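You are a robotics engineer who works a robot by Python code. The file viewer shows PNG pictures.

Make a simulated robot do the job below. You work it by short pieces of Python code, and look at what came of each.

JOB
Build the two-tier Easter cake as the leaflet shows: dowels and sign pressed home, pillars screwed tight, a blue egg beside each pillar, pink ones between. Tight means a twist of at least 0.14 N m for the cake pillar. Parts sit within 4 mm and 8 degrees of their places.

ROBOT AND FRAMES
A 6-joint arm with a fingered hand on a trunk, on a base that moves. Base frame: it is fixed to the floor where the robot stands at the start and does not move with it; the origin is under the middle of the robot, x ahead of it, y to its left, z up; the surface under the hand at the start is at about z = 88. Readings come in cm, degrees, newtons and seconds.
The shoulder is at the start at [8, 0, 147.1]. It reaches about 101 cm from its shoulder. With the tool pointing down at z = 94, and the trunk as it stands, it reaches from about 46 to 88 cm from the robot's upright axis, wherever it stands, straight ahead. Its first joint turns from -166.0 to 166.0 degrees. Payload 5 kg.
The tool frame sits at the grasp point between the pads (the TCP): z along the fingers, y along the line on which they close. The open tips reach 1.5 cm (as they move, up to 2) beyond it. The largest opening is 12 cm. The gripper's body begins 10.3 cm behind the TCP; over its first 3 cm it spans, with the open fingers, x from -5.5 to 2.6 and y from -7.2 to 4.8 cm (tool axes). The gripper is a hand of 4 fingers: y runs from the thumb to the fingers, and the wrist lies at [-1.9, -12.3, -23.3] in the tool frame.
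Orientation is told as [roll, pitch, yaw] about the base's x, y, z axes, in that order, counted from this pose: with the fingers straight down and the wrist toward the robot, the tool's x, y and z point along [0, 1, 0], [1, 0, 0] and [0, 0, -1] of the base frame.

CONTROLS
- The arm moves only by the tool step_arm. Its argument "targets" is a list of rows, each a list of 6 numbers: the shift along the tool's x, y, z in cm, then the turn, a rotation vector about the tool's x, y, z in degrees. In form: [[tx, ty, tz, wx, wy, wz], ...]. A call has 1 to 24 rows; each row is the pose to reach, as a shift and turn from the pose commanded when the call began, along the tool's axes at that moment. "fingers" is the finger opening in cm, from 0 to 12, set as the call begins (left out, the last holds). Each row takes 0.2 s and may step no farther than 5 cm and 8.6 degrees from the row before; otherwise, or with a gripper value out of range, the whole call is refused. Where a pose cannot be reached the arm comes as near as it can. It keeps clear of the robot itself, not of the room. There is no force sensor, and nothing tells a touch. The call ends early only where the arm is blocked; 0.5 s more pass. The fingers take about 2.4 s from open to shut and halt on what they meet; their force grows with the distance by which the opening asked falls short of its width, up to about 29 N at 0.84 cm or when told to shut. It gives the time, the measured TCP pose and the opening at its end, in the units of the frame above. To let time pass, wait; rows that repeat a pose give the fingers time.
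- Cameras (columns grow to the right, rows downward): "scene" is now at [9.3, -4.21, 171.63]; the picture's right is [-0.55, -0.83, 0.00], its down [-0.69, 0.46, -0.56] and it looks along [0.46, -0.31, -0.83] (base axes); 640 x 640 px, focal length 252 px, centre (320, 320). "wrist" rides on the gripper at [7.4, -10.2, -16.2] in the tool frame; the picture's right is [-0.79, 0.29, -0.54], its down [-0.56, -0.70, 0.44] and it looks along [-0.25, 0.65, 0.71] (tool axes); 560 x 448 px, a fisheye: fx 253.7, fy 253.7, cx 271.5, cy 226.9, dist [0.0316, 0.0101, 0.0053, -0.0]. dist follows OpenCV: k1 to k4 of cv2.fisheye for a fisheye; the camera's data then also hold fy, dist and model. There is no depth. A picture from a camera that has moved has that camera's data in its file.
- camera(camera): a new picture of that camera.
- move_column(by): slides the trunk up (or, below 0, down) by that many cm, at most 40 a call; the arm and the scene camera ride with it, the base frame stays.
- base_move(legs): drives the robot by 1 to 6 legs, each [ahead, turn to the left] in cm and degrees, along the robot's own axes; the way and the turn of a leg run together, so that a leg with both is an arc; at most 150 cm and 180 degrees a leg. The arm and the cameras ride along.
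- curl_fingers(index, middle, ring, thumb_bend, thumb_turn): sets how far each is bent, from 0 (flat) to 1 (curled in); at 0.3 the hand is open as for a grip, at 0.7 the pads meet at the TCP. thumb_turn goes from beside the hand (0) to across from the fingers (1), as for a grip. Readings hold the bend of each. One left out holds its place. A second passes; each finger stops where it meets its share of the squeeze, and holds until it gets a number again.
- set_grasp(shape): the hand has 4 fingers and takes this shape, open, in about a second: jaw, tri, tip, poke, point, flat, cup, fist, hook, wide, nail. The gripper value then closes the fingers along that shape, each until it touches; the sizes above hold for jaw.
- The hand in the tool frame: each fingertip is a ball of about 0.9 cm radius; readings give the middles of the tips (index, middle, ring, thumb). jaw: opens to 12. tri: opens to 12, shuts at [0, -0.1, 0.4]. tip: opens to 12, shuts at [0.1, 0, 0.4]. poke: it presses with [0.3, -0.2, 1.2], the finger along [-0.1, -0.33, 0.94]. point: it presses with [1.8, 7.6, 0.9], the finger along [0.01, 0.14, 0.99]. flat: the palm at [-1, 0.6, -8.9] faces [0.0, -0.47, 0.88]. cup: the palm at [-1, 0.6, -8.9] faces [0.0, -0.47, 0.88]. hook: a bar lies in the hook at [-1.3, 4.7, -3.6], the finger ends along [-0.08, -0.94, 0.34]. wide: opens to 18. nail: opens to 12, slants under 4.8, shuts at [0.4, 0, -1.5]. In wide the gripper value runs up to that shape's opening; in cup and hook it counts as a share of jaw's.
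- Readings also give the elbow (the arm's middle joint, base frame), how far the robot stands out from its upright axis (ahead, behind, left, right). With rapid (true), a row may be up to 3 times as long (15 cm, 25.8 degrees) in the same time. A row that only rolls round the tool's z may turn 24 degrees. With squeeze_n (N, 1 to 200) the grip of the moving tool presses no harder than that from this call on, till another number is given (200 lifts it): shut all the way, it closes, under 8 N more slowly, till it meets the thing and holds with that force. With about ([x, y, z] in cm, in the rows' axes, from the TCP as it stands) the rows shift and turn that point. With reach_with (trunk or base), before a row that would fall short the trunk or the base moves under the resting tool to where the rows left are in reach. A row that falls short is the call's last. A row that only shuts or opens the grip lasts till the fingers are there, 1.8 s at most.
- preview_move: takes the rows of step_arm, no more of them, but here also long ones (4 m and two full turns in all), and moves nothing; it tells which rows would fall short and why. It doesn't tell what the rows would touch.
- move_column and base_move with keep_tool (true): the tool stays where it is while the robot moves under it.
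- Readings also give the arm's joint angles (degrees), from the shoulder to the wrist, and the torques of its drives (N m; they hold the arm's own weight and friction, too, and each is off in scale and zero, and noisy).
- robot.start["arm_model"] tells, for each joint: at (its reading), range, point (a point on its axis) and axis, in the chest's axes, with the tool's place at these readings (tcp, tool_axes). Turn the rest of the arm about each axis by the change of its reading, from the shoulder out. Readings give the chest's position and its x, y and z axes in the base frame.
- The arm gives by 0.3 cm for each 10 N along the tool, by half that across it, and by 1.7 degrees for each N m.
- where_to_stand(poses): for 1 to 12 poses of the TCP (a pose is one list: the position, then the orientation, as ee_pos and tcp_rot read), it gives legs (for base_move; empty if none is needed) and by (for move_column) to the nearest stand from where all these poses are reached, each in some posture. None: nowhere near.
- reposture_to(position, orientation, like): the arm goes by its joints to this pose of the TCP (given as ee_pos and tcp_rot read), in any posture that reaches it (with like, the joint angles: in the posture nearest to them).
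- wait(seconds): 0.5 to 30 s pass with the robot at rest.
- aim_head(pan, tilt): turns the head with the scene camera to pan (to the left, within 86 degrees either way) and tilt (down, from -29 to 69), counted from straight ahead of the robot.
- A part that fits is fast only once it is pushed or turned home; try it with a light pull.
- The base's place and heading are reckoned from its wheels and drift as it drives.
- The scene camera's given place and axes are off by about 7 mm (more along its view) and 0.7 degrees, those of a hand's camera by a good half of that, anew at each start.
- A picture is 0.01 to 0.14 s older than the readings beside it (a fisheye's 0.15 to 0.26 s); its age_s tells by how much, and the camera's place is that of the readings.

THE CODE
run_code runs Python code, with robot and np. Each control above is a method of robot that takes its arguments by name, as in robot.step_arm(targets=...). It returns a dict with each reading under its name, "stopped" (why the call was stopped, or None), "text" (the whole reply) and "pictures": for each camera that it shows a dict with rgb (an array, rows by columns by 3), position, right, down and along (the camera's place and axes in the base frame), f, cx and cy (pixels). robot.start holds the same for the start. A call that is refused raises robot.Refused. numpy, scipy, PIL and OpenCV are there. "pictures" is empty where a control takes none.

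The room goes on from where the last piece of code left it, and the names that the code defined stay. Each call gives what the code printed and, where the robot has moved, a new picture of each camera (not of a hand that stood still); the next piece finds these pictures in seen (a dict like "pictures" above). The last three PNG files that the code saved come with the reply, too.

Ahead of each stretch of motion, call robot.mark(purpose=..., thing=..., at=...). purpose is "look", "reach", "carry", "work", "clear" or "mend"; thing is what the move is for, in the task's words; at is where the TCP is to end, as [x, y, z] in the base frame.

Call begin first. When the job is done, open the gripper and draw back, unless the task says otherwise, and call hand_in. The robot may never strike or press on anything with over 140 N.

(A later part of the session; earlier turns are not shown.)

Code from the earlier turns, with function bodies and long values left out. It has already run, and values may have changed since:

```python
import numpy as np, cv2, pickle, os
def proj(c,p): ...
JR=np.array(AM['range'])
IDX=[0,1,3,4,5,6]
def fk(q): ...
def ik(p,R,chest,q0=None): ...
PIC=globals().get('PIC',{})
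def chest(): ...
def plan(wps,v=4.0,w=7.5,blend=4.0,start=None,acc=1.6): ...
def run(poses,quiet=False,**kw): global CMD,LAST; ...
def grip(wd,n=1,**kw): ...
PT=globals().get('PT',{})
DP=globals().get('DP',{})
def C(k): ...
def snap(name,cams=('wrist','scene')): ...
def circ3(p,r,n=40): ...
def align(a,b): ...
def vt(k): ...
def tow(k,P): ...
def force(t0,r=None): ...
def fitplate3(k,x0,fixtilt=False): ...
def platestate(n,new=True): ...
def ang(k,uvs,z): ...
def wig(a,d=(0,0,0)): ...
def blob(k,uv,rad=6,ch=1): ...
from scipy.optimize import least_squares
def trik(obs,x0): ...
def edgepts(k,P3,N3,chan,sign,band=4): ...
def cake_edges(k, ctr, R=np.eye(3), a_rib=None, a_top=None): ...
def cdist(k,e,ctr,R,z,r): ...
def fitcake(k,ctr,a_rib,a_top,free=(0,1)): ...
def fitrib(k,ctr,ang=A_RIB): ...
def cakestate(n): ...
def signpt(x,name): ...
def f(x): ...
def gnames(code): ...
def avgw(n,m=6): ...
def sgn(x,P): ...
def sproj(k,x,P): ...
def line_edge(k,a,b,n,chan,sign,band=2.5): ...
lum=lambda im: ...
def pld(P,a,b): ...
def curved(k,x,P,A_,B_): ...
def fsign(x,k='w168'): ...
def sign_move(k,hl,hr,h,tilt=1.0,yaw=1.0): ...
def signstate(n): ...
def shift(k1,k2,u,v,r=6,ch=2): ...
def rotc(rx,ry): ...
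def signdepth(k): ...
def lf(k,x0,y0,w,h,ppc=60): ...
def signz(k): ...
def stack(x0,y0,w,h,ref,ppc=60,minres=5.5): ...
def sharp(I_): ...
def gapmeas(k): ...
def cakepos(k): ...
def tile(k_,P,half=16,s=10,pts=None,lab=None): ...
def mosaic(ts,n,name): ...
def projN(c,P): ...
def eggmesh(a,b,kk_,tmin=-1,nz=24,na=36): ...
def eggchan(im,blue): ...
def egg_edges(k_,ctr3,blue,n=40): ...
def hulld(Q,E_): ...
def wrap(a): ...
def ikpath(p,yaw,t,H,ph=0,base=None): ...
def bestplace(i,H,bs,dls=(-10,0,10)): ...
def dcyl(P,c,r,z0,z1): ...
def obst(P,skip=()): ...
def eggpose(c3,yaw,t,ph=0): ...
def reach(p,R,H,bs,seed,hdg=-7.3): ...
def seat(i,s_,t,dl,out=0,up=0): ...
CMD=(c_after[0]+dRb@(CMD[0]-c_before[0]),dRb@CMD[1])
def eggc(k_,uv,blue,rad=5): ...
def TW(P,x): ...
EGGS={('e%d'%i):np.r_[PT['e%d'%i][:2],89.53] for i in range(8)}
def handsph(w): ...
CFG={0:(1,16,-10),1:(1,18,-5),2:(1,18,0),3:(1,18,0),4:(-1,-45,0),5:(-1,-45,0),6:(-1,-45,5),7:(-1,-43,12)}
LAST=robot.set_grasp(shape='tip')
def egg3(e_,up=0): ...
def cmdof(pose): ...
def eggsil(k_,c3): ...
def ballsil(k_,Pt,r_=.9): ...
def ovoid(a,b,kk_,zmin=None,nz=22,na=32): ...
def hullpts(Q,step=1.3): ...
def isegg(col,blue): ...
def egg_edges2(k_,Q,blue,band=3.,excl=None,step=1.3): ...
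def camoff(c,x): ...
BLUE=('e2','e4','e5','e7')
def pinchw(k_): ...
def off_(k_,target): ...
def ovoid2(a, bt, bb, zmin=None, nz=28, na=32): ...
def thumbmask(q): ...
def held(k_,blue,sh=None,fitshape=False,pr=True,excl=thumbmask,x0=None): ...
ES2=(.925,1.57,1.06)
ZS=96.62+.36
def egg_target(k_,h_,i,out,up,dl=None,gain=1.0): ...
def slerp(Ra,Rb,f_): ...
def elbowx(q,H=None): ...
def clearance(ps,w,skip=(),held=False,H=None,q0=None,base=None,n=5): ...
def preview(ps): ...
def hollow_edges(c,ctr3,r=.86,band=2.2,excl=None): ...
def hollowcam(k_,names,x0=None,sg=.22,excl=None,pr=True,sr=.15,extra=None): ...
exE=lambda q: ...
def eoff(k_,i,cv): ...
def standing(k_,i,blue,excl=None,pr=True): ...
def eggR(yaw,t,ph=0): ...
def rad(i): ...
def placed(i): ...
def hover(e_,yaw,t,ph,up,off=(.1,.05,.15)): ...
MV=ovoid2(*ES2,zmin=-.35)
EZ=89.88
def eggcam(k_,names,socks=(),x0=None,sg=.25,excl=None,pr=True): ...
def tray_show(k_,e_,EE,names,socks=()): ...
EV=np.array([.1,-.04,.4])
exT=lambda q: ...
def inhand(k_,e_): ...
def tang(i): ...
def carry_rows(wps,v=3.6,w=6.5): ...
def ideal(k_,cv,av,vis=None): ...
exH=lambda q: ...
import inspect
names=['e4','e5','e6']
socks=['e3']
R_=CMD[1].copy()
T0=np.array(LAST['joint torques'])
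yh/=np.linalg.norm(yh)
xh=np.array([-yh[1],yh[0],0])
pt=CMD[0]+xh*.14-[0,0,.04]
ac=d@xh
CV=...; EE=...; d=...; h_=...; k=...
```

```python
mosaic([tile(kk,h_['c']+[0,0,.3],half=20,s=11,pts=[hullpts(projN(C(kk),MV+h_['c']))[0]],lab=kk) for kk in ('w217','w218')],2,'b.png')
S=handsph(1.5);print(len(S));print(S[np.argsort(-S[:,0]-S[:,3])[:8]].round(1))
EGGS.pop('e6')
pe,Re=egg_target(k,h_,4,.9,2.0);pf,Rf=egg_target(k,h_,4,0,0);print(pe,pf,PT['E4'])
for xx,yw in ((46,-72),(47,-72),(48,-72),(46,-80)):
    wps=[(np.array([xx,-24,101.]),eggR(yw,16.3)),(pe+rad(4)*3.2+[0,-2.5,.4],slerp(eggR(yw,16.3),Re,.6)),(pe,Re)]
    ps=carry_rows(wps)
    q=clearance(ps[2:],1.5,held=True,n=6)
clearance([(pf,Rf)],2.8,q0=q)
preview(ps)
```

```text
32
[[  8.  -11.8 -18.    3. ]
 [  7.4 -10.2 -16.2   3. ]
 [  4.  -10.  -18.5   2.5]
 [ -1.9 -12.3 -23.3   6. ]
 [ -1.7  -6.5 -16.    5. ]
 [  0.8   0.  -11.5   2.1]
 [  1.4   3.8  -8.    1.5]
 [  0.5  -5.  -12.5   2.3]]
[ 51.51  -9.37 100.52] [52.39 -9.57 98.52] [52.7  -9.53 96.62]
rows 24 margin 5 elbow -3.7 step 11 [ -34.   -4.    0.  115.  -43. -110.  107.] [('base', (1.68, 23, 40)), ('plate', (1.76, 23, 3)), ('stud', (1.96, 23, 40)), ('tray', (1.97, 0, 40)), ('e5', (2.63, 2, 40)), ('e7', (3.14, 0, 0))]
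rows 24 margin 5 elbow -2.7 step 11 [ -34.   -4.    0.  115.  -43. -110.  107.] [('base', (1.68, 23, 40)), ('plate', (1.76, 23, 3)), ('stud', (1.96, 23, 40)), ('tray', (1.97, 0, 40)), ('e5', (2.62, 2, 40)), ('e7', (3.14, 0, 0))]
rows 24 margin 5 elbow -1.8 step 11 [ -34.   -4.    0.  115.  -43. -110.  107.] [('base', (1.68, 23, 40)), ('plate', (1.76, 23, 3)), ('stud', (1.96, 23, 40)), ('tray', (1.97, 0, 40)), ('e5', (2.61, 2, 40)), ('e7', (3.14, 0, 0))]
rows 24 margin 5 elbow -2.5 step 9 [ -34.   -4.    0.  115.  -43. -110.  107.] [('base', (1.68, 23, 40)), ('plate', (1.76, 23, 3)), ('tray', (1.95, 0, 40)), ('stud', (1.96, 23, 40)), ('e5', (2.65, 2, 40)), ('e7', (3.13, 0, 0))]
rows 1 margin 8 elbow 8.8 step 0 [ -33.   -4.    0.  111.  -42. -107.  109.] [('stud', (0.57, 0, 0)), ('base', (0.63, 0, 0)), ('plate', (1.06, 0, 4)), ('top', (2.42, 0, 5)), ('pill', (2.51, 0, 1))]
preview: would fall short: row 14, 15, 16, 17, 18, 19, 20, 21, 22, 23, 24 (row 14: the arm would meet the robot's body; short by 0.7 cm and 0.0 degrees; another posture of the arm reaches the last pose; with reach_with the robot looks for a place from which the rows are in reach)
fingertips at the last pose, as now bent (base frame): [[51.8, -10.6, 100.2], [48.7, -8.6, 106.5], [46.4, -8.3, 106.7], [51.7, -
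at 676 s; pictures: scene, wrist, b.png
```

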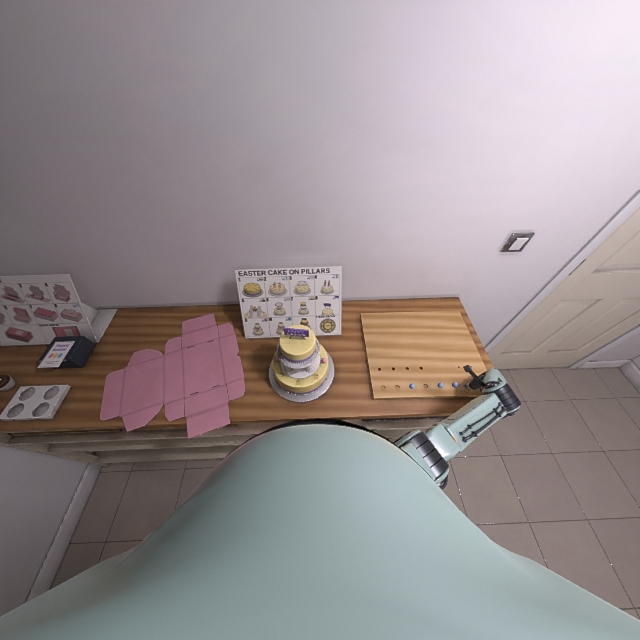

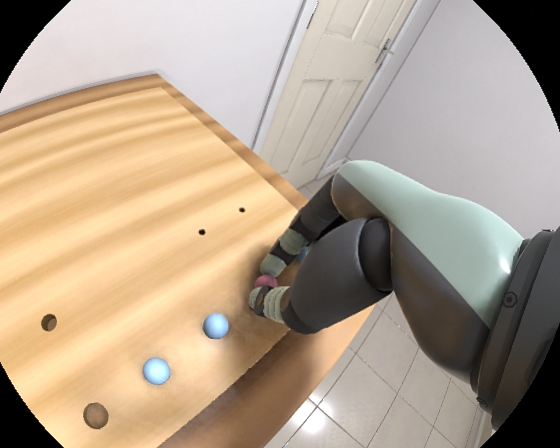

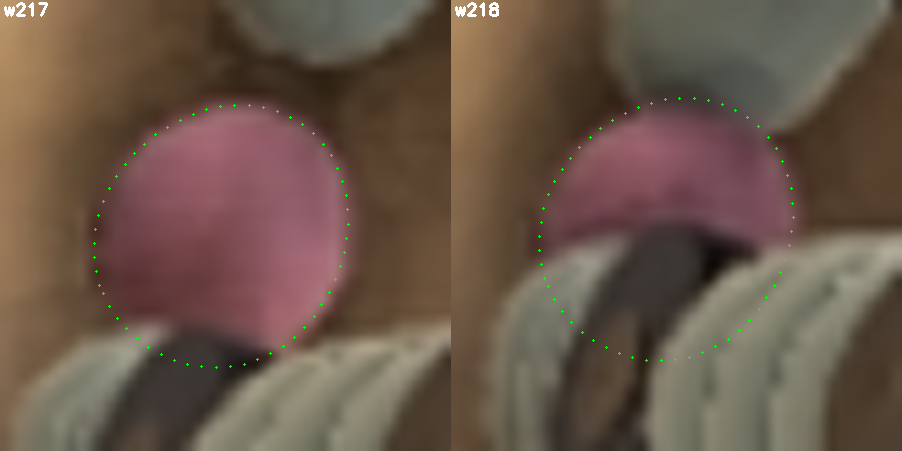

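```python
import io,contextlib
def cl2(ps,w,held=True,q0=None,skip=()):
    c0=chest();q=np.array(LAST['joint angles'] if q0 is None else q0,float);S=handsph(w);mg=99;ex=99;best={}
    for j,(p,R) in enumerate(ps):
        q,e,pts=ik(p,R,c0,q);mg=min(mg,(min(np.minimum(q-JR[:,0],JR[:,1]-q)[IDX].min(),q[3]-10) if e<.05 else -99));ex=min(ex,fk(q)[2][3][0])
        P=p+S[:,:3]@R.T;r=S[:,3];P=np.r_[P,np.linspace(pts[3],pts[5],8)];r=np.r_[r,[5.5]*8]
        if held: P=np.r_[P,[p+R@EV-[0,0,.9]]];r=np.r_[r,.97]
        for n_,d_ in obst(P,skip).items(): best[n_]=min(best.get(n_,99),(d_-r).min())
    return mg,ex,best,q
res=[]
for xx in (48,49,50,51,52):
  for yw in (-75,-85,-95):
    for zz in (101,103,105):
      for t in (8,16):
        for yy in (-24,):
          wps=[(np.array([xx,yy,zz+0.]),eggR(yw,t)),(pe+rad(4)*1.2+[0,-3,(zz-100.5)*.4],slerp(eggR(yw,t),Re,.6)),(pe,Re)]
          ps=carry_rows(wps);mg,ex,b,q=cl2(ps[9:],1.5)
          n_=min(b,key=b.get);res.append((min(ex-1.5,(b[n_]-.3)*2,mg-1),xx,yw,zz,t,round(mg),round(ex,1),n_,round(b[n_],2),round(b['top'],1),round(b['sign'],1)))
for r in sorted(res,reverse=True)[:12]: print(r)
```

```text
(np.float64(2.7561016641444303), 52, -75, 105, 8, 5, np.float64(6.4), 'base', np.float64(1.68), np.float64(3.2), np.float64(2.7))
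(np.float64(2.7561016641444303), 52, -85, 105, 16, 5, np.float64(5.3), 'base', np.float64(1.68), np.float64(3.2), np.float64(3.3))
(np.float64(2.7561016641444303), 52, -85, 105, 8, 5, np.float64(7.6), 'base', np.float64(1.68), np.float64(3.2), np.float64(2.0))
(np.float64(2.7561016641444303), 52, -85, 103, 16, 5, np.float64(4.6), 'base', np.float64(1.68), np.float64(3.2), np.float64(2.0))
(np.float64(2.7561016641444303), 52, -95, 105, 16, 5, np.float64(6.5), 'base', np.float64(1.68), np.float64(3.2), np.float64(2.5))
(np.float64(2.7561016641444303), 51, -75, 105, 8, 5, np.float64(5.9), 'base', np.float64(1.68), np.float64(3.2), np.float64(3.1))
(np.float64(2.7561016641444303), 51, -75, 103, 8, 5, np.float64(5.3), 'base', np.float64(1.68), np.float64(3.2), np.float64(2.0))
(np.float64(2.7561016641444303), 51, -85, 105, 16, 5, np.float64(4.4), 'base', np.float64(1.68), np.float64(3.2), np.float64(3.7))
(np.float64(2.7561016641444303), 51, -85, 105, 8, 5, np.float64(7.2), 'base', np.float64(1.68), np.float64(3.2), np.float64(2.3))
(np.float64(2.7561016641444303), 51, -95, 105, 16, 5, np.float64(5.7), 'base', np.float64(1.68), np.float64(3.2), np.float64(2.8))
(np.float64(2.7561016641444303), 50, -75, 105, 8, 5, np.float64(5.1), 'base', np.float64(1.68), np.float64(3.2), np.float64(3.6))
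(np.float64(2.7561016641444303), 50, -75, 103, 8, 5, np.float64(4.4), 'base', np.float64(1.68), np.float64(3.2), np.float64(2.6))
at 676 s; pictures: none, as the robot has not moved
```

```python
wps=[(np.array([50.5,-24,104.5]),eggR(-85,14)),(pe+rad(4)*1.2+[0,-3,1.5],slerp(eggR(-85,14),Re,.6)),(pe,Re)]
ps=carry_rows(wps)
dense=[(a[0]*(1-f)+b[0]*f,slerp(a[1],b[1],f)) for a,b in zip(ps[2:-1],ps[3:]) for f in (0,.33,.66)]
q=clearance(dense,1.5,held=True,n=9);print(len(ps))
rows=ps[:24]
preview(ps)
mg,ex,b,q=cl2(dense,1.5)
if mg>3 and ex>3 and min(b['sign'],b['top'],b['plate'])>1.5:
    robot.mark(purpose='carry',thing='pink egg',at=[float(v) for v in pf])
    run(ps)
    snap('219');snap('219');k=avgw('219')
    for n_ in ['E%d'%i for i in range(8)]: print(n_,proj(C(k),PT[n_]))
```

```text
rows 69 margin 5 elbow 4.5 step 3 [ -34.   -4.    0.  115.  -43. -110.  107.] [('base', (1.68, 68, 40)), ('plate', (1.76, 68, 3)), ('tray', (1.94, 0, 40)), ('stud', (1.96, 68, 40)), ('e5', (2.91, 7, 40)), ('e7', (3.13, 0, 0)), ('sign', (3.17, 50, 28)), ('top', (3.21, 63, 3)), ('pill', (3.51, 68, 3))]
26
preview: every row is in reach
fingertips at the last pose, as now bent (base frame): [[51.8, -10.6, 100.2], [48.7, -8.6, 106.5], [46.4, -8.3, 106.7], [51.7, -7.6, 100.2]]
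t 682.0 pos [51.73, -9.32, 100.57] rot [16.5, 0.1, -92.4] w 1.04 q [-34.3, -4.6, 0.0, 114.6, -42.5, -109.2, 107.6] stop None
E0 [115.75 195.27]
E1 [170.2  177.02]
E2 [224.24 191.8 ]
E3 [257.88 234.22]
E4 [248.92 291.56]
E5 [185.46 329.32]
E6 [109.63 306.89]
E7 [ 85.46 245.41]
at 682 s; pictures: scene, wrist
```

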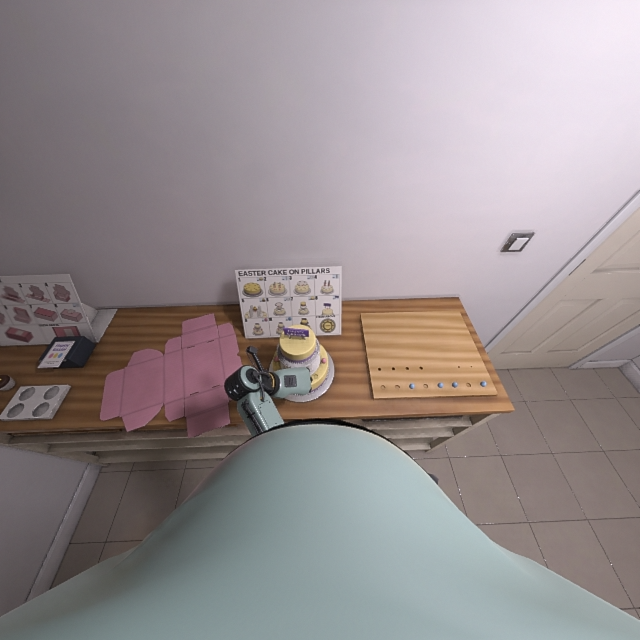

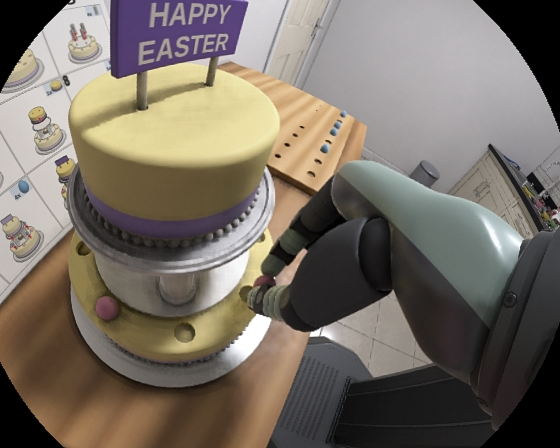

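```python
print(LAST['fingertips'],LAST['gripper_width'],LAST['bend'])
hn=['E5','E4','E7']
EE=hollowcam(k,hn,excl=exT)
d=eoff(k,4,CV)
hh2=held(k,False)
mosaic([tile('w218',tow('w218',CV)+[0,0,.3],half=22,s=10,pts=[ideal('w218',CV,h_['av'])],lab='tray'),tile(k,tow(k,CV)+[0,0,.3],half=22,s=10,pts=[ideal(k,CV,h_['av']),hh2['E']],lab='now')],2,'b.png')
mosaic([tile(k,PT[n_],half=16,s=9,pts=[projN(C(k),circ3(PT[n_],.86,32)),E_],lab=n_) for n_,E_ in zip(hn,EE)],4,'c.png')
```

```text
[[0.2, 1.41, 0.42], [-1.09, -0.46, -6.71], [-3.3, -0.55, -7.58], [0.11, -1.62, 0.38]] 1.04 [0.66, 1.0, 1.0, 0.67, 1.0]
w219 dp [-0.02 -0.29 -0.04  0.05 -0.05  0.01] r 0.87 n [65, 28, 45] mad 0.26 sd [0.04 0.06 0.04]
egg-seat [-0.87 -0.08  2.11] along 0.12 across -0.87
w219 egg in pinch: across 0.04 along -0.01 up -1.13 | lean across -2.4 along -2.8  n 29 mad 0.41 sd [0.04 0.12 0.16 2.93 4.9 ]
at 682 s; pictures: b.png, c.png
```

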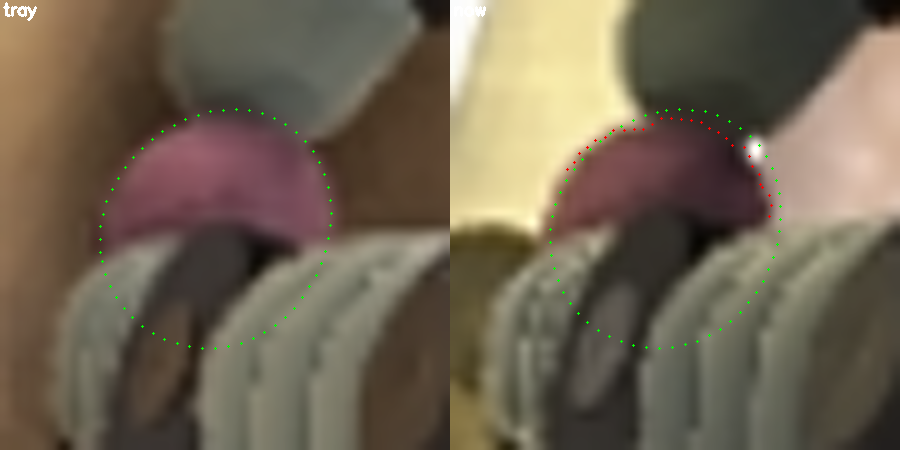

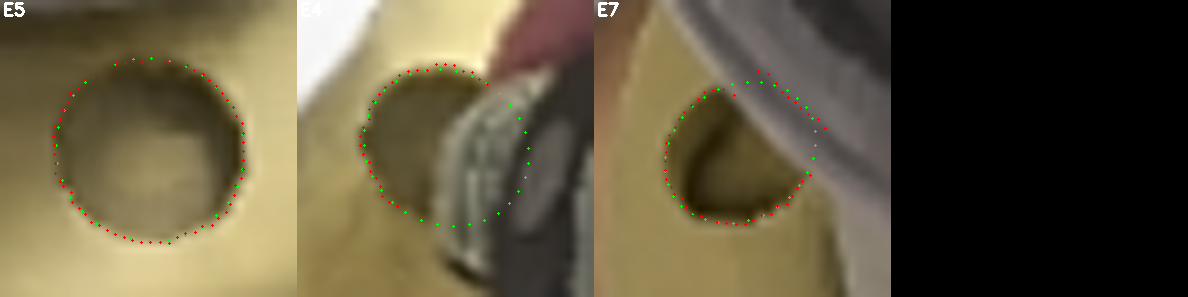

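```python
CV=CV+[.07,0,.04];d=eoff(k,4,CV)
R_=CMD[1].copy();c0=CMD[0].copy();pt=c0-d+[0,0,.7]
run([(c0-d*[.6,.6,0]-[0,0,.35],R_),(c0-d+[0,0,1.25],R_),(pt,R_),(pt,R_),(pt,R_)])
snap('220');snap('220');k=avgw('220')
hn=['E5','E7']
def placedcam(k_,hn,en,x0=None,excl=None,pr=True):
    DP.pop(k_,None);c=C(k_);x=np.zeros(6) if x0 is None else np.array(x0,float);M0=MV+[0,0,0]
    for band in(3,2,1.6):
        EE=[hollow_edges(camoff(c,x),PT[n_],band=band,excl=excl) for n_ in hn]
        EG=[egg_edges2(k_,projN(camoff(c,x),MV+np.r_[PT['E%d'%i][:2],ZS]),i%2==1,band=band+.5,excl=excl) for i in en]
        f_=lambda x:np.concatenate([hulld(projN(camoff(c,x),circ3(PT[n_],.865,64)),E_)/.45 for n_,E_ in zip(hn,EE) if len(E_)>5]+[hulld(projN(camoff(c,x),MV+np.r_[PT['E%d'%i][:2],ZS]),E_)/.9 for i,E_ in zip(en,EG) if len(E_)>5]+[(x[:3]-(0 if x0 is None else x0[:3]))/.15,(x[3:6]-(0 if x0 is None else x0[3:]))/.1])
        s=least_squares(f_,x,loss='soft_l1');x=s.x
    DP[k_]=x.copy()
    if pr: print(k_,'dp',x,'n',[len(E_) for E_ in EE+EG],'mad %.2f'%np.median(abs(s.fun)))
    return EE+EG
EE=placedcam(k,hn,[6],x0=DP['w219'],excl=exT)
d=eoff(k,4,CV);print(LAST['fingertips'])
mosaic([tile('w219',tow('w219',CV)+[0,0,.3],half=22,s=10,pts=[ideal('w219',CV,h_['av'])],lab='before'),tile(k,tow(k,CV)+[0,0,.3],half=22,s=10,pts=[ideal(k,CV,h_['av']),projN(C(k),circ3(PT['E4'],.86,32))],lab='now')],2,'b.png')
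```

```text
egg-seat [-0.79 -0.09  2.09] along 0.12 across -0.79
t 683.1 pos [52.37, -9.2, 99.25] rot [16.5, 0.2, -92.4] w 1.04 q [-34.0, -3.9, 0.0, 111.9, -41.9, -107.4, 108.8] stop None
w220 dp [ 0.09 -0.29 -0.04  0.05 -0.03  0.04] n [69, 54, 48] mad 0.34
egg-seat [-0.01  0.07  0.86] along -0.07 across -0.01
[[0.2, 1.41, 0.42], [-1.09, -0.46, -6.71], [-3.3, -0.55, -7.58], [0.11, -1.62, 0.38]]
at 683 s; pictures: scene, wrist, b.png
```

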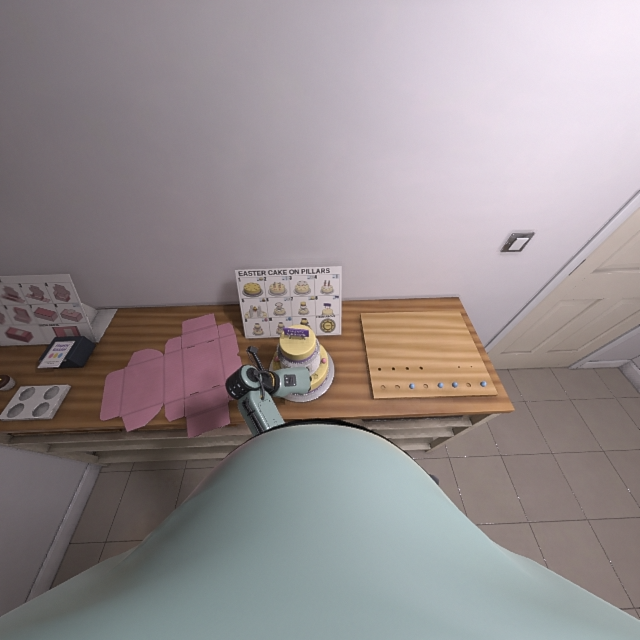

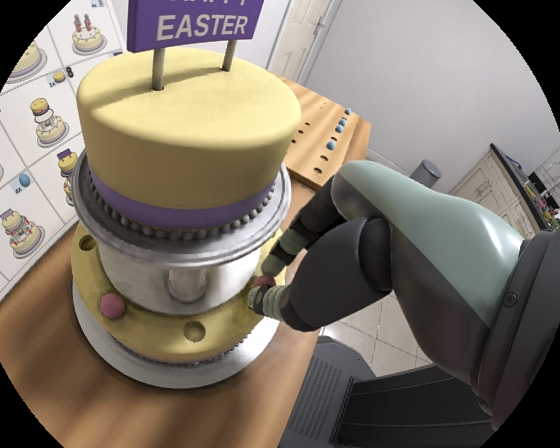

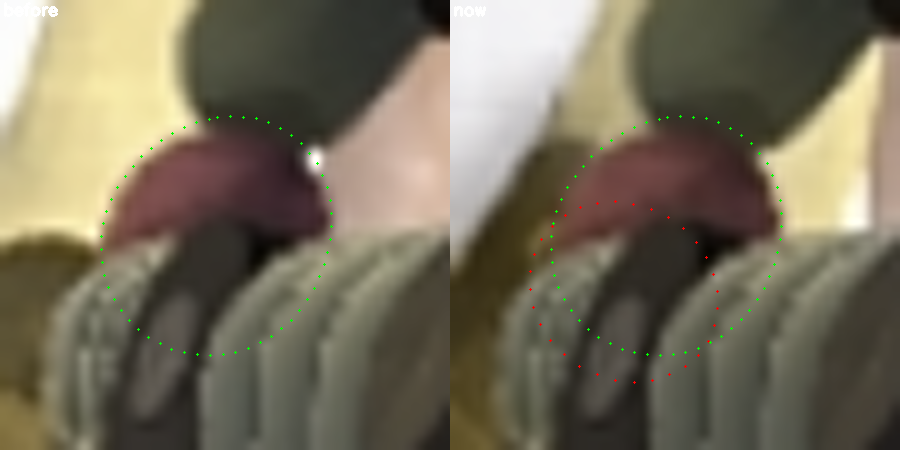

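```python
d=np.array([-.04,.07,.8]);c0=CMD[0].copy();T0=np.array(LAST['joint torques'])
pt=c0-d
run([(c0-d*[1,1,.5],R_),(pt,R_),(pt,R_),(pt,R_)])
print(force(T0))
snap('221');snap('221');k=avgw('221')
EE=placedcam(k,hn,[6],x0=DP['w220'],excl=exT)
d=eoff(k,4,CV);print(LAST['fingertips'])
mosaic([tile('w220',tow('w220',CV)+[0,0,.3],half=22,s=10,pts=[ideal('w220',CV,h_['av'])],lab='before'),tile(k,tow(k,CV)+[0,0,.3],half=22,s=10,pts=[ideal(k,CV,h_['av']),projN(C(k),circ3(PT['E4'],.86,32))],lab='now')],2,'b.png')
```

```text
t 684.0 pos [52.42, -9.23, 98.34] rot [16.5, 0.1, -92.4] w 1.06 q [-33.9, -4.2, 0.0, 110.7, -41.7, -106.3, 109.7] stop None
[-1.8   1.47  2.68]
w221 dp [ 0.07 -0.25  0.03  0.08  0.03  0.03] n [70, 55, 52] mad 0.29
egg-seat [-0.    0.    0.06] along -0.00 across -0.00
[[0.2, 1.41, 0.42], [-1.09, -0.46, -6.71], [-3.3, -0.55, -7.58], [0.11, -1.62, 0.38]]
at 684 s; pictures: scene, wrist, b.png
```

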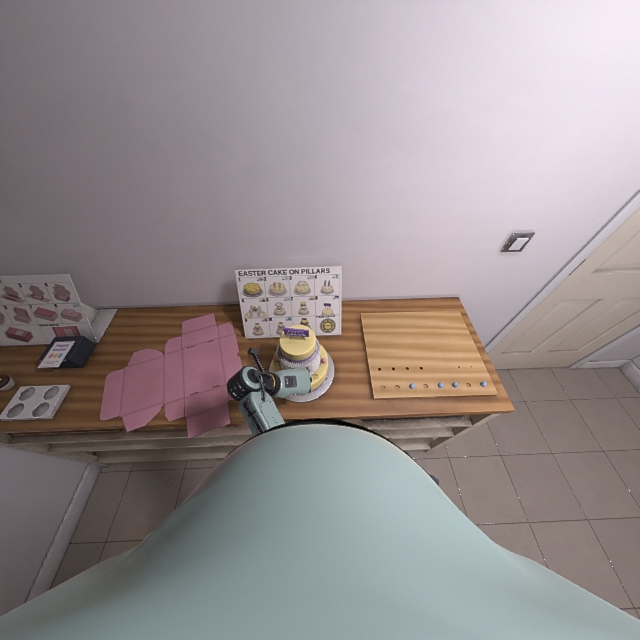

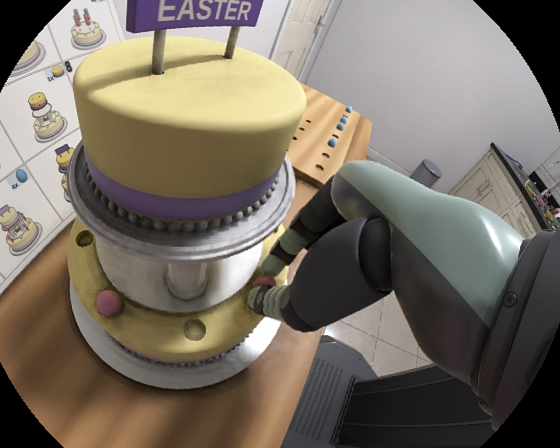

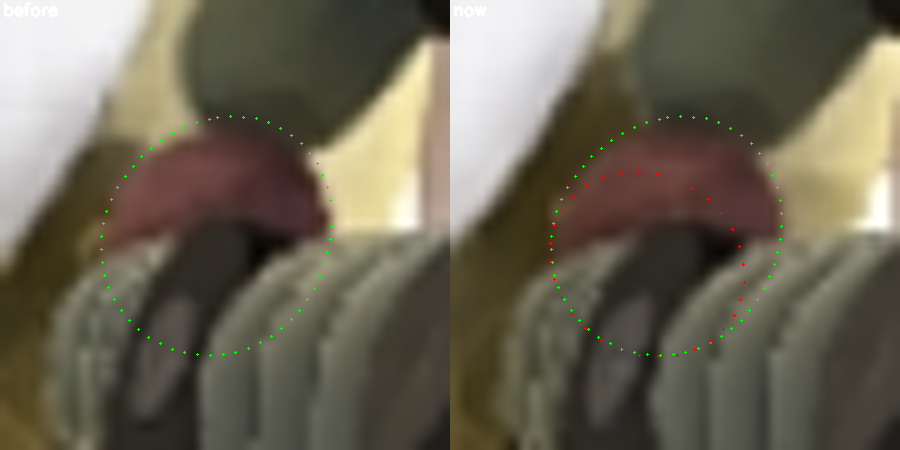

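```python
robot.mark(purpose='clear',thing='pink egg',at=[float(v) for v in CMD[0]])
grip(2.8,1)
snap('222');snap('222');k=avgw('222');EE=placedcam(k,hn,[6],x0=DP['w221'],excl=exT)
s_=standing(k,4,False,excl=exT);placed(4);s6=standing(k,6,False)
mosaic([tile(k,np.r_[PT['E4'][:2],97.3],half=20,s=11,pts=[s_['ideal'],s_['E']],lab='E4'),tile(k,np.r_[PT['E6'][:2],97.3],half=20,s=11,pts=[s6['ideal'],s6['E']],lab='E6')],2,'b.png')
```

```text
t 685.6 pos [52.41, -9.24, 98.33] rot [16.5, 0.2, -92.4] w 3.02 q [-33.9, -4.2, 0.0, 110.7, -41.6, -106.3, 109.7] stop None
w222 dp [ 0.09 -0.26  0.05  0.11  0.09  0.07] n [71, 55, 51] mad 0.29
w222 E4 offset [-0.03 -0.03  0.03] lean xy [ 9.2 -0.3] sideways 9.0 away -2.1 n 24 mad 0.14
w222 E6 offset [-0.07  0.02  0.05] lean xy [0.7 0.5] sideways 0.8 away 0.4 n 68 mad 0.31
at 686 s; pictures: scene, wrist, b.png
```

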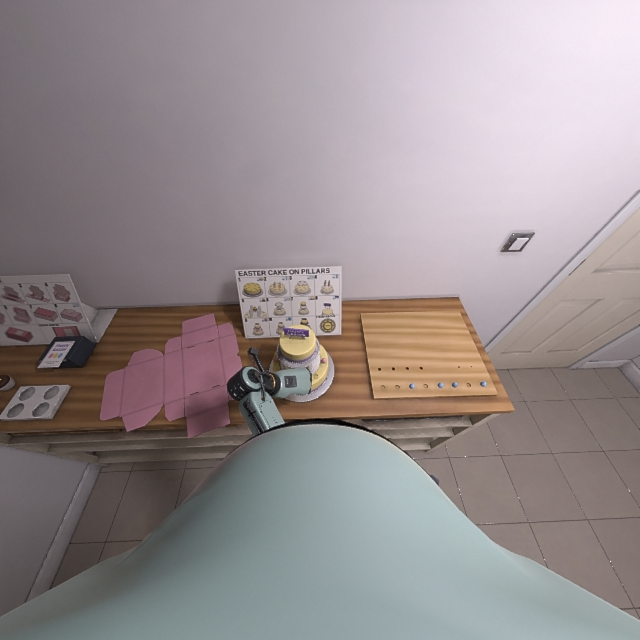

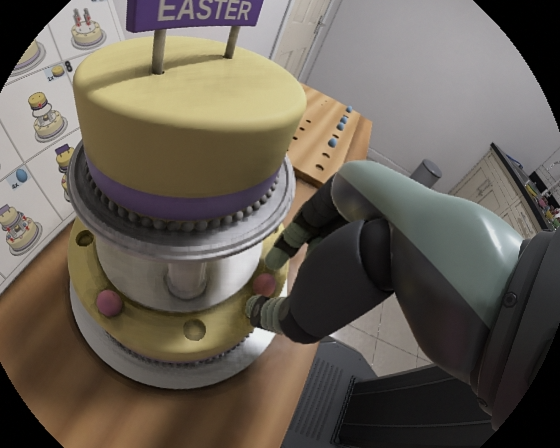

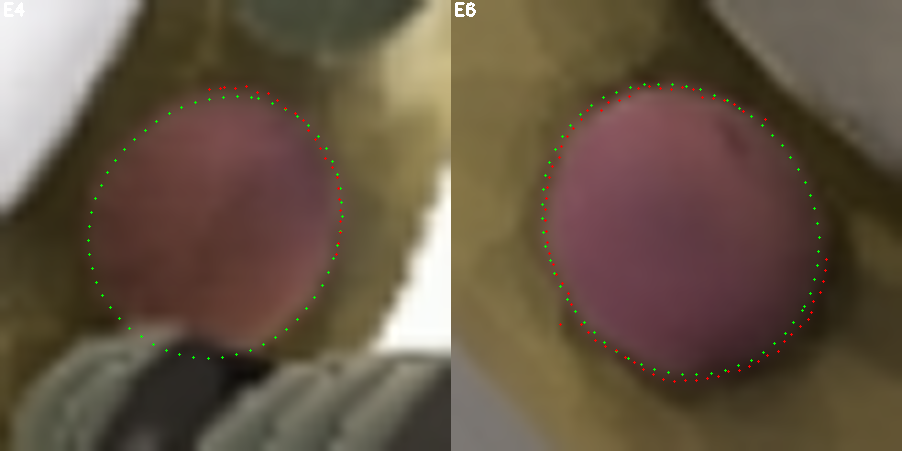

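```python
from scipy.ndimage import map_coordinates
def chroma_edges(k_,Q,blue,excl=None,band=2.6,minc=5):
    im=PIC[k_]['rgb'].astype(float)
    f=(im[...,2]-im[...,0]) if blue else (im[...,0]-im[...,1]+.6*(im[...,2]-im[...,1]))
    P_,N_=hullpts(Q,1.0)[:2];out=[]
    ts=np.arange(-band-1,band+1.01,.1)
    for p,n in zip(P_,N_):
        if excl is not None and np.any(excl(p[None])): continue
        v=map_coordinates(f,[p[1]+ts*n[1],p[0]+ts*n[0]],order=1)
        hi=v[:10].mean();lo=v[-10:].mean()
        if hi-lo<minc: continue
        fr=np.clip((v-lo)/(hi-lo),0,1);out.append(p+n*(ts[0]+fr.sum()*.1-.05))
    return np.array(out)
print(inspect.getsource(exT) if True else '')
print(hullpts(projN(C('w222'),MV+np.r_[PT['E4'][:2],ZS]))[1][:3])
```

```text
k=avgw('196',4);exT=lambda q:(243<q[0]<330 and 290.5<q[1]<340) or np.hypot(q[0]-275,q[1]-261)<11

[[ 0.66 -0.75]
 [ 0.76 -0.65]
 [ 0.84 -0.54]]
at 686 s; pictures: none, as the robot has not moved
```

```python
def chroma_edges(k_,Q,blue,excl=None,band=2.0,minc=6):
    im=PIC[k_]['rgb'].astype(float)
    f=(im[...,2]-im[...,0]) if blue else (im[...,0]-im[...,1]+.6*(im[...,2]-im[...,1]))
    P_,N_=hullpts(Q,1.0)[:2];out=[]
    ts=np.arange(-band-1,band+1.01,.1)
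    for p,n in zip(P_,N_):
        if excl is not None and excl(p): continue
        v=map_coordinates(f,[p[1]+ts*n[1],p[0]+ts*n[0]],order=1)
        hi=v[:10].mean();lo=v[-10:].mean()
        if hi-lo<minc: continue
        fr=np.clip((v-lo)/(hi-lo),0,1);out.append(p+n*(ts[0]+fr.sum()*.1-.05))
    return np.array(out)
def lean2(k_,c0_,blue,zfloor,excl=None,so=.12,pr=True,lab=''):
    x=np.zeros(6)
    def mesh(x):
        ax=np.array([np.tan(np.radians(x[3])),np.tan(np.radians(x[4])),1]);ax/=np.linalg.norm(ax)
        M_=c0_+x[:3]+ovoid2(*ES2,nz=60)@align(np.array([0,0,1.]),ax).T;M_[:,2]=np.maximum(M_[:,2],zfloor);return M_
    for band in(2.5,2.,2.):
        E_=chroma_edges(k_,projN(C(k_),mesh(x)),blue,band=band,excl=excl)
        if len(E_)<12: print('few edges');return None
        s=least_squares(lambda x:np.r_[(hulld(projN(C(k_),mesh(x)),E_)-x[5])/.35,x[:2]/so,x[2]/so,x[3:5]/12,x[5]/.3],x,loss='soft_l1');x=s.x
    v_=(c0_-C(k_)['position'])*[1,1,0];v_/=np.linalg.norm(v_);sd=np.array([-v_[1],v_[0]]);cov=np.linalg.inv(s.jac.T@s.jac)[3:5,3:5]
    if pr: print(k_,lab,'offset',x[:3],'lean xy',x[3:5].round(1),'sideways %.1f±%.1f away %.1f±%.1f'%(x[3:5]@sd,np.sqrt(sd@cov@sd),x[3:5]@v_[:2],np.sqrt(v_[:2]@cov@v_[:2])),'view',v_[:2],'grow %.2f'%x[5],'n',len(E_),'mad %.2f'%np.median(abs(s.fun)))
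    return dict(x=x,E=E_,sil=hullpts(projN(C(k_),mesh(x)))[0],ideal=hullpts(projN(C(k_),mesh(0*x)))[0],c=c0_)
exT2=lambda q:(243<q[0]<330 and 293<q[1]<340) or np.hypot(q[0]-275,q[1]-259)<11
ts_=[]
for kk,c_,zf,lab in [('w207',np.r_[PT['e3'][:2],EZ],89.53,'tray e3'),('w213',np.r_[PT['E2'][:2],ZS],96.62,'E2'),('w204',np.r_[PT['E0'][:2],ZS],96.62,'E0'),('w217',np.r_[PT['e6'][:2],EZ],89.53,'tray e6'),('w222',np.r_[PT['E4'][:2],ZS],96.62,'E4'),('w222',np.r_[PT['E6'][:2],ZS],96.62,'E6')]:
    r_=lean2(kk,c_,False,zf,excl=exT2,lab=lab);ts_.append(tile(kk,c_+[0,0,.3],half=17,s=10,pts=[r_['ideal'],r_['E']],lab=lab))
mosaic(ts_,3,'b.png')
```

```text
w207 tray e3 offset [-0.   -0.04  0.  ] lean xy [-1.6  2.6] sideways 2.3±1.5 away -2.0±2.1 view [ 0.99 -0.17] grow -0.10 n 53 mad 0.16
w213 E2 offset [-0.03 -0.   -0.01] lean xy [2.6 0.2] sideways 1.2±1.3 away 2.3±1.9 view [ 0.93 -0.38] grow 0.03 n 56 mad 0.08
w204 E0 offset [ 0.04 -0.04 -0.  ] lean xy [-2.7 -1. ] sideways 1.6±1.5 away -2.4±1.9 view [0.6 0.8] grow -0.01 n 52 mad 0.12
w217 tray e6 offset [-0.04 -0.02  0.01] lean xy [2.  2.7] sideways 2.2±1.6 away -2.5±2.0 view [ 0.09 -1.  ] grow 0.05 n 51 mad 0.11
w222 E4 offset [-0.   -0.03  0.02] lean xy [2.1 3.1] sideways 1.2±1.5 away -3.6±2.0 view [-0.27 -0.96] grow 0.02 n 55 mad 0.11
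w222 E6 offset [ 0.01 -0.01 -0.02] lean xy [-3.6  0.5] sideways -0.9±1.2 away -3.5±1.6 view [ 0.93 -0.38] grow -0.03 n 80 mad 0.14
at 686 s; pictures: b.png
```

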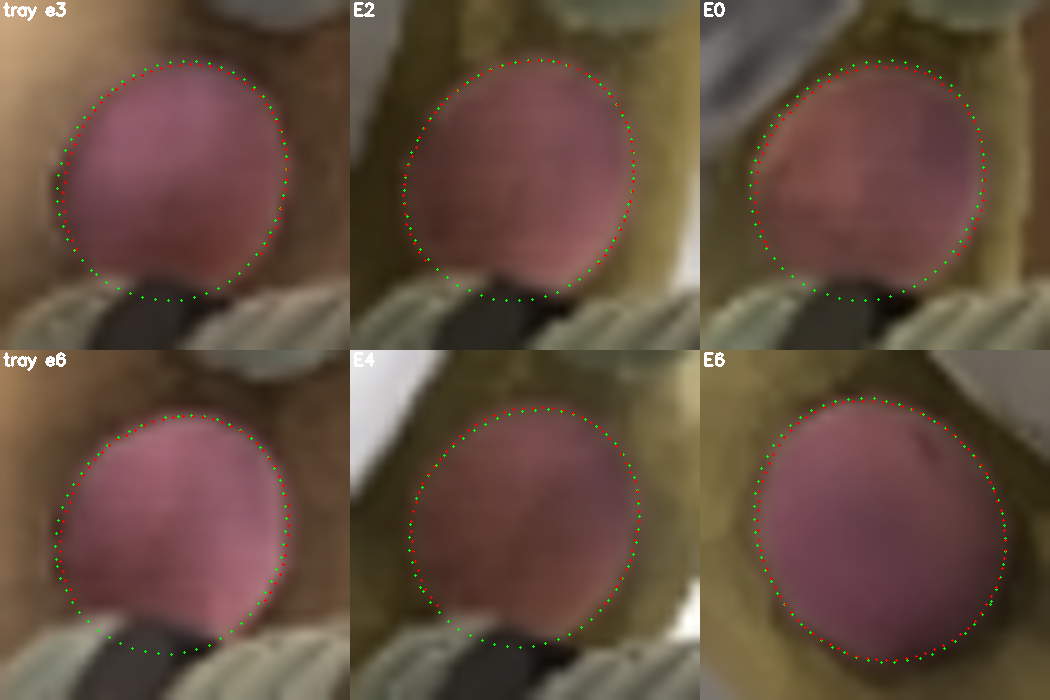

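```python
p0,Rc=CMD[0].copy(),CMD[1].copy();yaw=-72
wps=[(p0+[0,0,2.0]+rad(4)*.9,Rc),(p0+rad(4)*2.1+[0,-3,3.8],slerp(eggR(-85,14),Rc,.6)),(np.array([50.5,-24,104.5]),eggR(-85,14)),hover('e4',yaw,16,0,5.5),hover('e4',yaw,16,0,1.4)]
ps=plan(wps,v=3.8,w=7,blend=1.8)
def densify(ps,st=None,n=3):
    L=([st] if st is not None else [])+list(ps)
    return [(a[0]*(1-f)+b[0]*f,slerp(a[1],b[1],f)) for a,b in zip(L[:-1],L[1:]) for f in np.arange(n)/n]+[L[-1]]
q=clearance(densify(ps,(p0,Rc)),2.9,n=10);q=clearance(densify(ps),2.9,n=10);preview(ps)
clearance([hover('e4',yaw,16,0,0,off=(0,0,0))],2.9,skip=('e4',),q0=q)
for t in (14,16,18):
  for dl in (-15,-9,-3,3):
    print(t,dl,end=' ');clearance([seat(3,1,t,dl),seat(3,1,t,dl,.9,2)],2.8,q0=[-20,-10,0,110,0,-70,60],n=5)
```

```text
rows 55 margin 6 elbow 4.4 step 3 [ 54.  13.   0.  81.  10. -55.  10.] [('base', (0.44, 0, 0)), ('P4', (0.5, 0, 0)), ('stud', (0.52, 0, 0)), ('plate', (1.09, 0, 4)), ('e4', (1.3, 54, 0)), ('tray', (1.96, 54, 0)), ('e5', (2.3, 54, 0)), ('top', (2.43, 0, 5)), ('pill', (2.6, 0, 1)), ('sign', (3.23, 14, 28))]
rows 52 margin 6 elbow 4.4 step 3 [ 54.  13.   0.  81.  10. -55.  10.] [('P4', (0.97, 0, 0)), ('e4', (1.3, 51, 0)), ('plate', (1.52, 0, 4)), ('base', (1.6, 0, 0)), ('stud', (1.6, 0, 0)), ('tray', (1.96, 51, 0)), ('e5', (2.3, 51, 0)), ('top', (2.92, 0, 5)), ('pill', (3.13, 0, 1)), ('sign', (3.23, 11, 28))]
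preview: every row is in reach
fingertips at the last pose, as now bent (base frame): [[46.1, -64.0, 92.3], [42.5, -62.2, 97.9], [40.2, -62.7, 98.1], [44.6, -59.5, 92.5]]
rows 1 margin 63 elbow 15.4 step 0 [ 55.  13.   0.  78.  10. -52.  10.] [('tray', (0.41, 0, 0)), ('e5', (1.4, 0, 1)), ('e2', (6.76, 0, 7)), ('e7', (10.4, 0, 15)), ('leaf', (21.4, 0, 0))]
14 -15 rows 2 margin 26 elbow 4.3 step 4 [-17. -11.   0. 121. -34. -89.  78.] [('stud', (0.24, 0, 6)), ('base', (0.41, 0, 0)), ('plate', (0.61, 0, 9)), ('pill', (1.48, 0, 6)), ('top', (2.07, 0, 9))]
14 -9 rows 2 margin 25 elbow 3.3 step 4 [-15. -12.   0. 122. -31. -85.  72.] [('base', (0.41, 0, 0)), ('stud', (0.44, 0, 6)), ('plate', (1.0, 0, 9)), ('pill', (1.7, 0, 6)), ('top', (2.45, 0, 9))]
14 -3 rows 2 margin 24 elbow 2.3 step 4 [-12. -14.   0. 123. -27. -81.  65.] [('base', (0.41, 0, 0)), ('stud', (0.65, 0, 6)), ('plate', (1.37, 0, 9)), ('pill', (1.91, 0, 6)), ('top', (2.7, 0, 25))]
14 3 rows 2 margin 23 elbow 1.6 step 4 [ -9. -15.   0. 124. -23. -77.  57.] [('base', (0.41, 0, 0)), ('stud', (0.63, 0, 0)), ('plate', (1.12, 0, 5)), ('pill', (1.94, 0, 0)), ('top', (2.44, 0, 5))]
16 -15 rows 2 margin 25 elbow 3.5 step 4 [-16. -12.   0. 122. -33. -87.  80.] [('stud', (0.24, 0, 6)), ('base', (0.41, 0, 0)), ('plate', (0.85, 0, 9)), ('pill', (1.48, 0, 6)), ('top', (2.3, 0, 9))]
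16 -9 rows 2 margin 24 elbow 2.4 step 4 [-14. -13.   0. 123. -30. -83.  73.] [('base', (0.41, 0, 0)), ('stud', (0.44, 0, 6)), ('plate', (1.23, 0, 9)), ('pill', (1.7, 0, 6)), ('P4', (2.63, 0, 7))]
16 -3 rows 2 margin 23 elbow 1.5 step 4 [-11. -15.   0. 124. -26. -79.  66.] [('base', (0.41, 0, 0)), ('stud', (0.66, 0, 6)), ('plate', (1.59, 0, 9)), ('pill', (1.91, 0, 6)), ('P2', (2.83, 0, 1))]
16 3 rows 2 margin 23 elbow 0.9 step 4 [ -8. -16.   0. 124. -21. -75.  58.] [('base', (0.41, 0, 0)), ('stud', (0.63, 0, 0)), ('plate', (1.38, 0, 5)), ('pill', (1.94, 0, 0)), ('P2', (2.58, 0, 1))]
18 -15 rows 2 margin 25 elbow 2.7 step 4 [-16. -13.   0. 122. -33. -85.  81.] [('stud', (0.24, 0, 6)), ('base', (0.41, 0, 0)), ('plate', (1.08, 0, 9)), ('pill', (1.48, 0, 6)), ('P4', (2.46, 0, 7))]
18 -9 rows 2 margin 24 elbow 1.6 step 4 [-13. -15.   0. 123. -29. -80.  74.] [('base', (0.41, 0, 0)), ('stud', (0.44, 0, 6)), ('plate', (1.46, 0, 9)), ('pill', (1.7, 0, 6)), ('P4', (2.65, 0, 7))]
18 -3 rows 2 margin 23 elbow 0.8 step 4 [-10. -16.   0. 124. -25. -76.  66.] [('base', (0.41, 0, 0)), ('stud', (0.66, 0, 6)), ('plate', (1.82, 0, 9)), ('pill', (1.91, 0, 6)), ('P2', (2.87, 0, 1))]
18 3 rows 2 margin 22 elbow 0.1 step 4 [ -7. -17.   0. 125. -20. -73.  58.] [('base', (0.41, 0, 0)), ('stud', (0.63, 0, 0)), ('plate', (1.64, 0, 5)), ('pill', (1.93, 0, 0)), ('P2', (2.61, 0, 1))]
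at 686 s; pictures: scene, wrist
```

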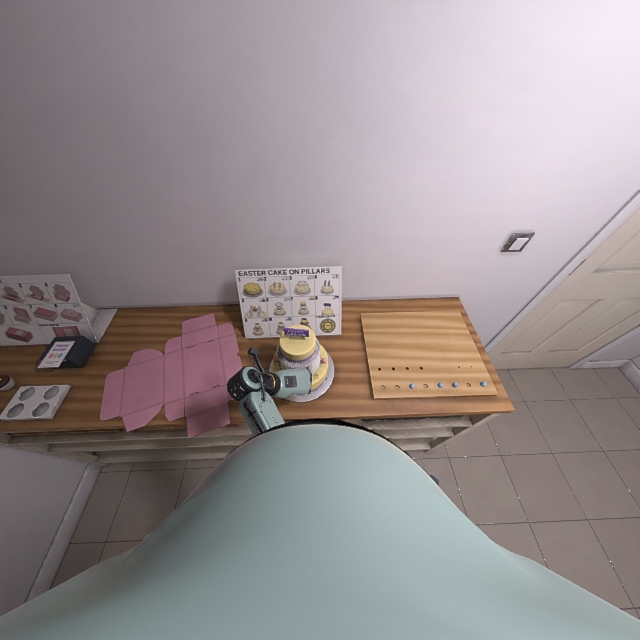

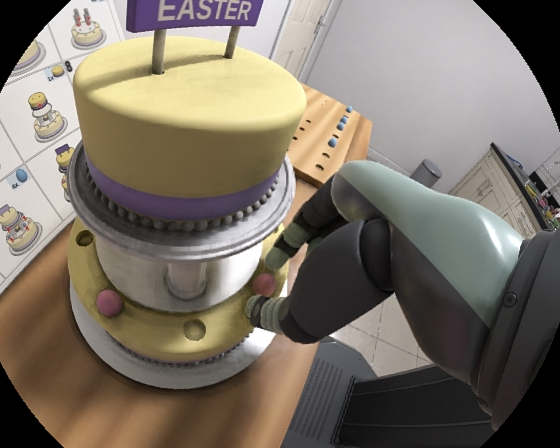

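```python
CFG[3]=(1,15,-9)
wps=[(p0+[0,0,2.2]+rad(4)*.9,Rc),(p0+rad(4)*2.1+[0,-3,3.8],slerp(eggR(-85,14),Rc,.6)),(np.array([50.5,-24,104.5]),eggR(-85,14)),hover('e4',yaw,15,0,5.5),hover('e4',yaw,15,0,1.4)]
ps=plan(wps,v=3.8,w=7,blend=1.8)
q=clearance(densify(ps),2.9,n=6)
robot.mark(purpose='reach',thing='blue egg',at=[float(v) for v in ps[-1][0]])
run(ps+[ps[-1]]*3)
snap('223');snap('223');k=avgw('223')
names=['e2','e4'];socks=['e3']
EE=eggcam(k,names,socks,excl=exT);d=off_(k,egg3('e4'));tray_show(k,'e4',EE,names,socks)
```

```text
rows 52 margin 6 elbow 4.5 step 3 [ 54.  13.   0.  81.   8. -55.  11.] [('P4', (0.97, 0, 0)), ('e4', (1.3, 51, 0)), ('plate', (1.48, 0, 4)), ('stud', (1.59, 0, 0)), ('base', (1.62, 0, 0)), ('tray', (1.96, 51, 0))]
t 690.0 pos [45.17, -61.93, 92.92] rot [15.5, 0.1, -71.9] w 3.02 q [53.9, 12.5, 0.0, 81.6, 8.8, -55.3, 10.9] stop None
w223 dp [-0.12 -0.18 -0.32 -0.21  0.01 -0.13] n [62, 22, 67] mad 0.81 sd [0.05 0.1  0.05]
pinch-target [ 0.16 -0.09  1.36] along pinch 0.14 across 0.13 tips [0.14, 2.29, 0.48] [0.0, -2.42, 0.31]
at 690 s; pictures: scene, wrist, b.png
```

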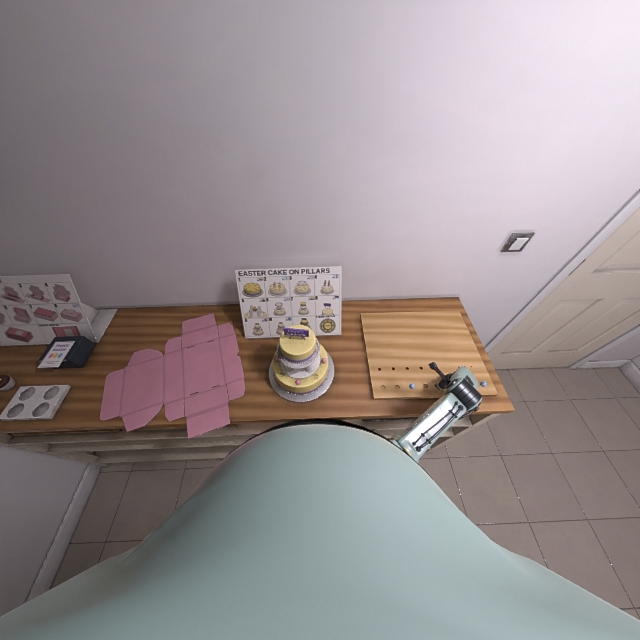

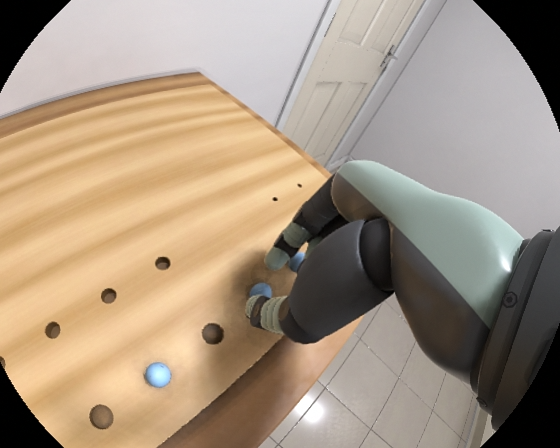

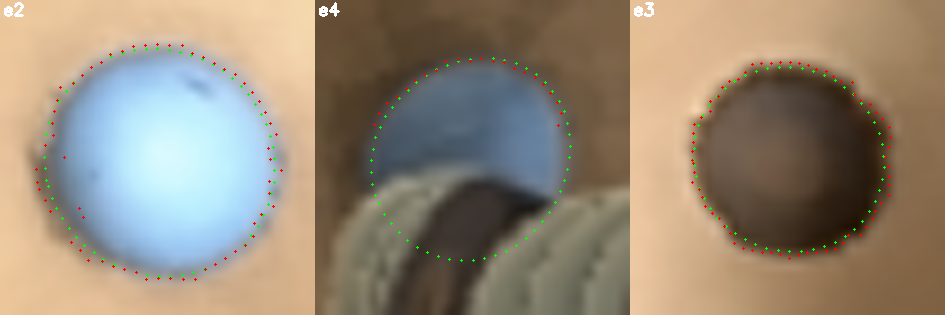

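```python
def eggcam2(k_,names,socks=(),x0=None,sg=.22,excl=None,pr=True):
    DP.pop(k_,None);c=C(k_);x=np.r_[np.zeros(6) if x0 is None else x0,.89,0]
    for it,band in enumerate((3.5,2.5,2)):
        EE=[chroma_edges(k_,projN(camoff(c,x[:6]),MV+np.r_[PT[n_][:2],EZ]),n_ in BLUE,band=band,excl=excl) for n_ in names]
        ES=[hollow_edges(camoff(c,x[:6]),np.r_[PT[n_][:2],89.53],band=band,excl=excl) for n_ in socks]
        f_=lambda x:np.concatenate([(hulld(projN(camoff(c,x[:6]),MV+np.r_[PT[n_][:2],EZ]),E_)-x[7])/.4 for n_,E_ in zip(names,EE) if len(E_)>3]+[hulld(projN(camoff(c,x[:6]),circ3(np.r_[PT[n_][:2],89.53],x[6],48)),E_)/.6 for n_,E_ in zip(socks,ES) if len(E_)>3]+[x[:3]/sg,x[3:6]/.15,[(x[6]-.89)/.03,x[7]/.3]])
        s=least_squares(f_,x,loss='soft_l1');x=s.x
    DP[k_]=x[:6].copy()
    if pr: print(k_,'dp',x,'n',[len(E_) for E_ in EE+ES],'mad %.2f'%np.median(abs(s.fun)),'sd',np.sqrt(np.diag(np.linalg.inv(s.jac.T@s.jac)))[:3])
    return EE+ES
socks=['e3','e1']
EE=eggcam2(k,names,socks,excl=exT);d=off_(k,egg3('e4'));tray_show(k,'e4',EE,names,socks)
if np.abs(d[:2]).max()<.4 and 1.1<d[2]<1.7:
    pt=CMD[0]-d+[0,0,.03];R_=CMD[1].copy();T0=np.array(LAST['joint torques'])
    robot.mark(purpose='reach',thing='blue egg',at=[float(v) for v in pt])
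    run([(CMD[0]-d*[.8,.8,.55],R_),(pt,R_),(pt,R_),(pt,R_)])
    print(force(T0))
    snap('224');snap('224');k=avgw('224');EE=eggcam2(k,names,socks,excl=exT2);d=off_(k,egg3('e4'));tray_show(k,'e4',EE,names,socks)
```

```text
w223 dp [-0.11 -0.19 -0.11 -0.05  0.02 -0.2   0.89  0.01] n [80, 28, 66, 74] mad 0.17 sd [0.05 0.04 0.02]
pinch-target [ 0.16 -0.05  1.54] along pinch 0.10 across 0.13 tips [0.14, 2.29, 0.48] [0.0, -2.42, 0.31]
t 691.2 pos [45.14, -61.64, 91.33] rot [15.5, 0.1, -71.9] w 2.61 q [53.9, 12.5, 0.0, 78.9, 9.1, -52.7, 10.4] stop None
[ 2.22 -0.37  0.81]
w224 dp [-0.13 -0.19 -0.15 -0.07  0.01 -0.12  0.9  -0.  ] n [86, 55, 71, 80] mad 0.21 sd [0.05 0.03 0.01]
pinch-target [ 0.11  0.13 -0.02] along pinch -0.09 across 0.15 tips [0.16, 1.97, 0.52] [0.05, -2.12, 0.37]
at 691 s; pictures: scene, wrist, b.png
```

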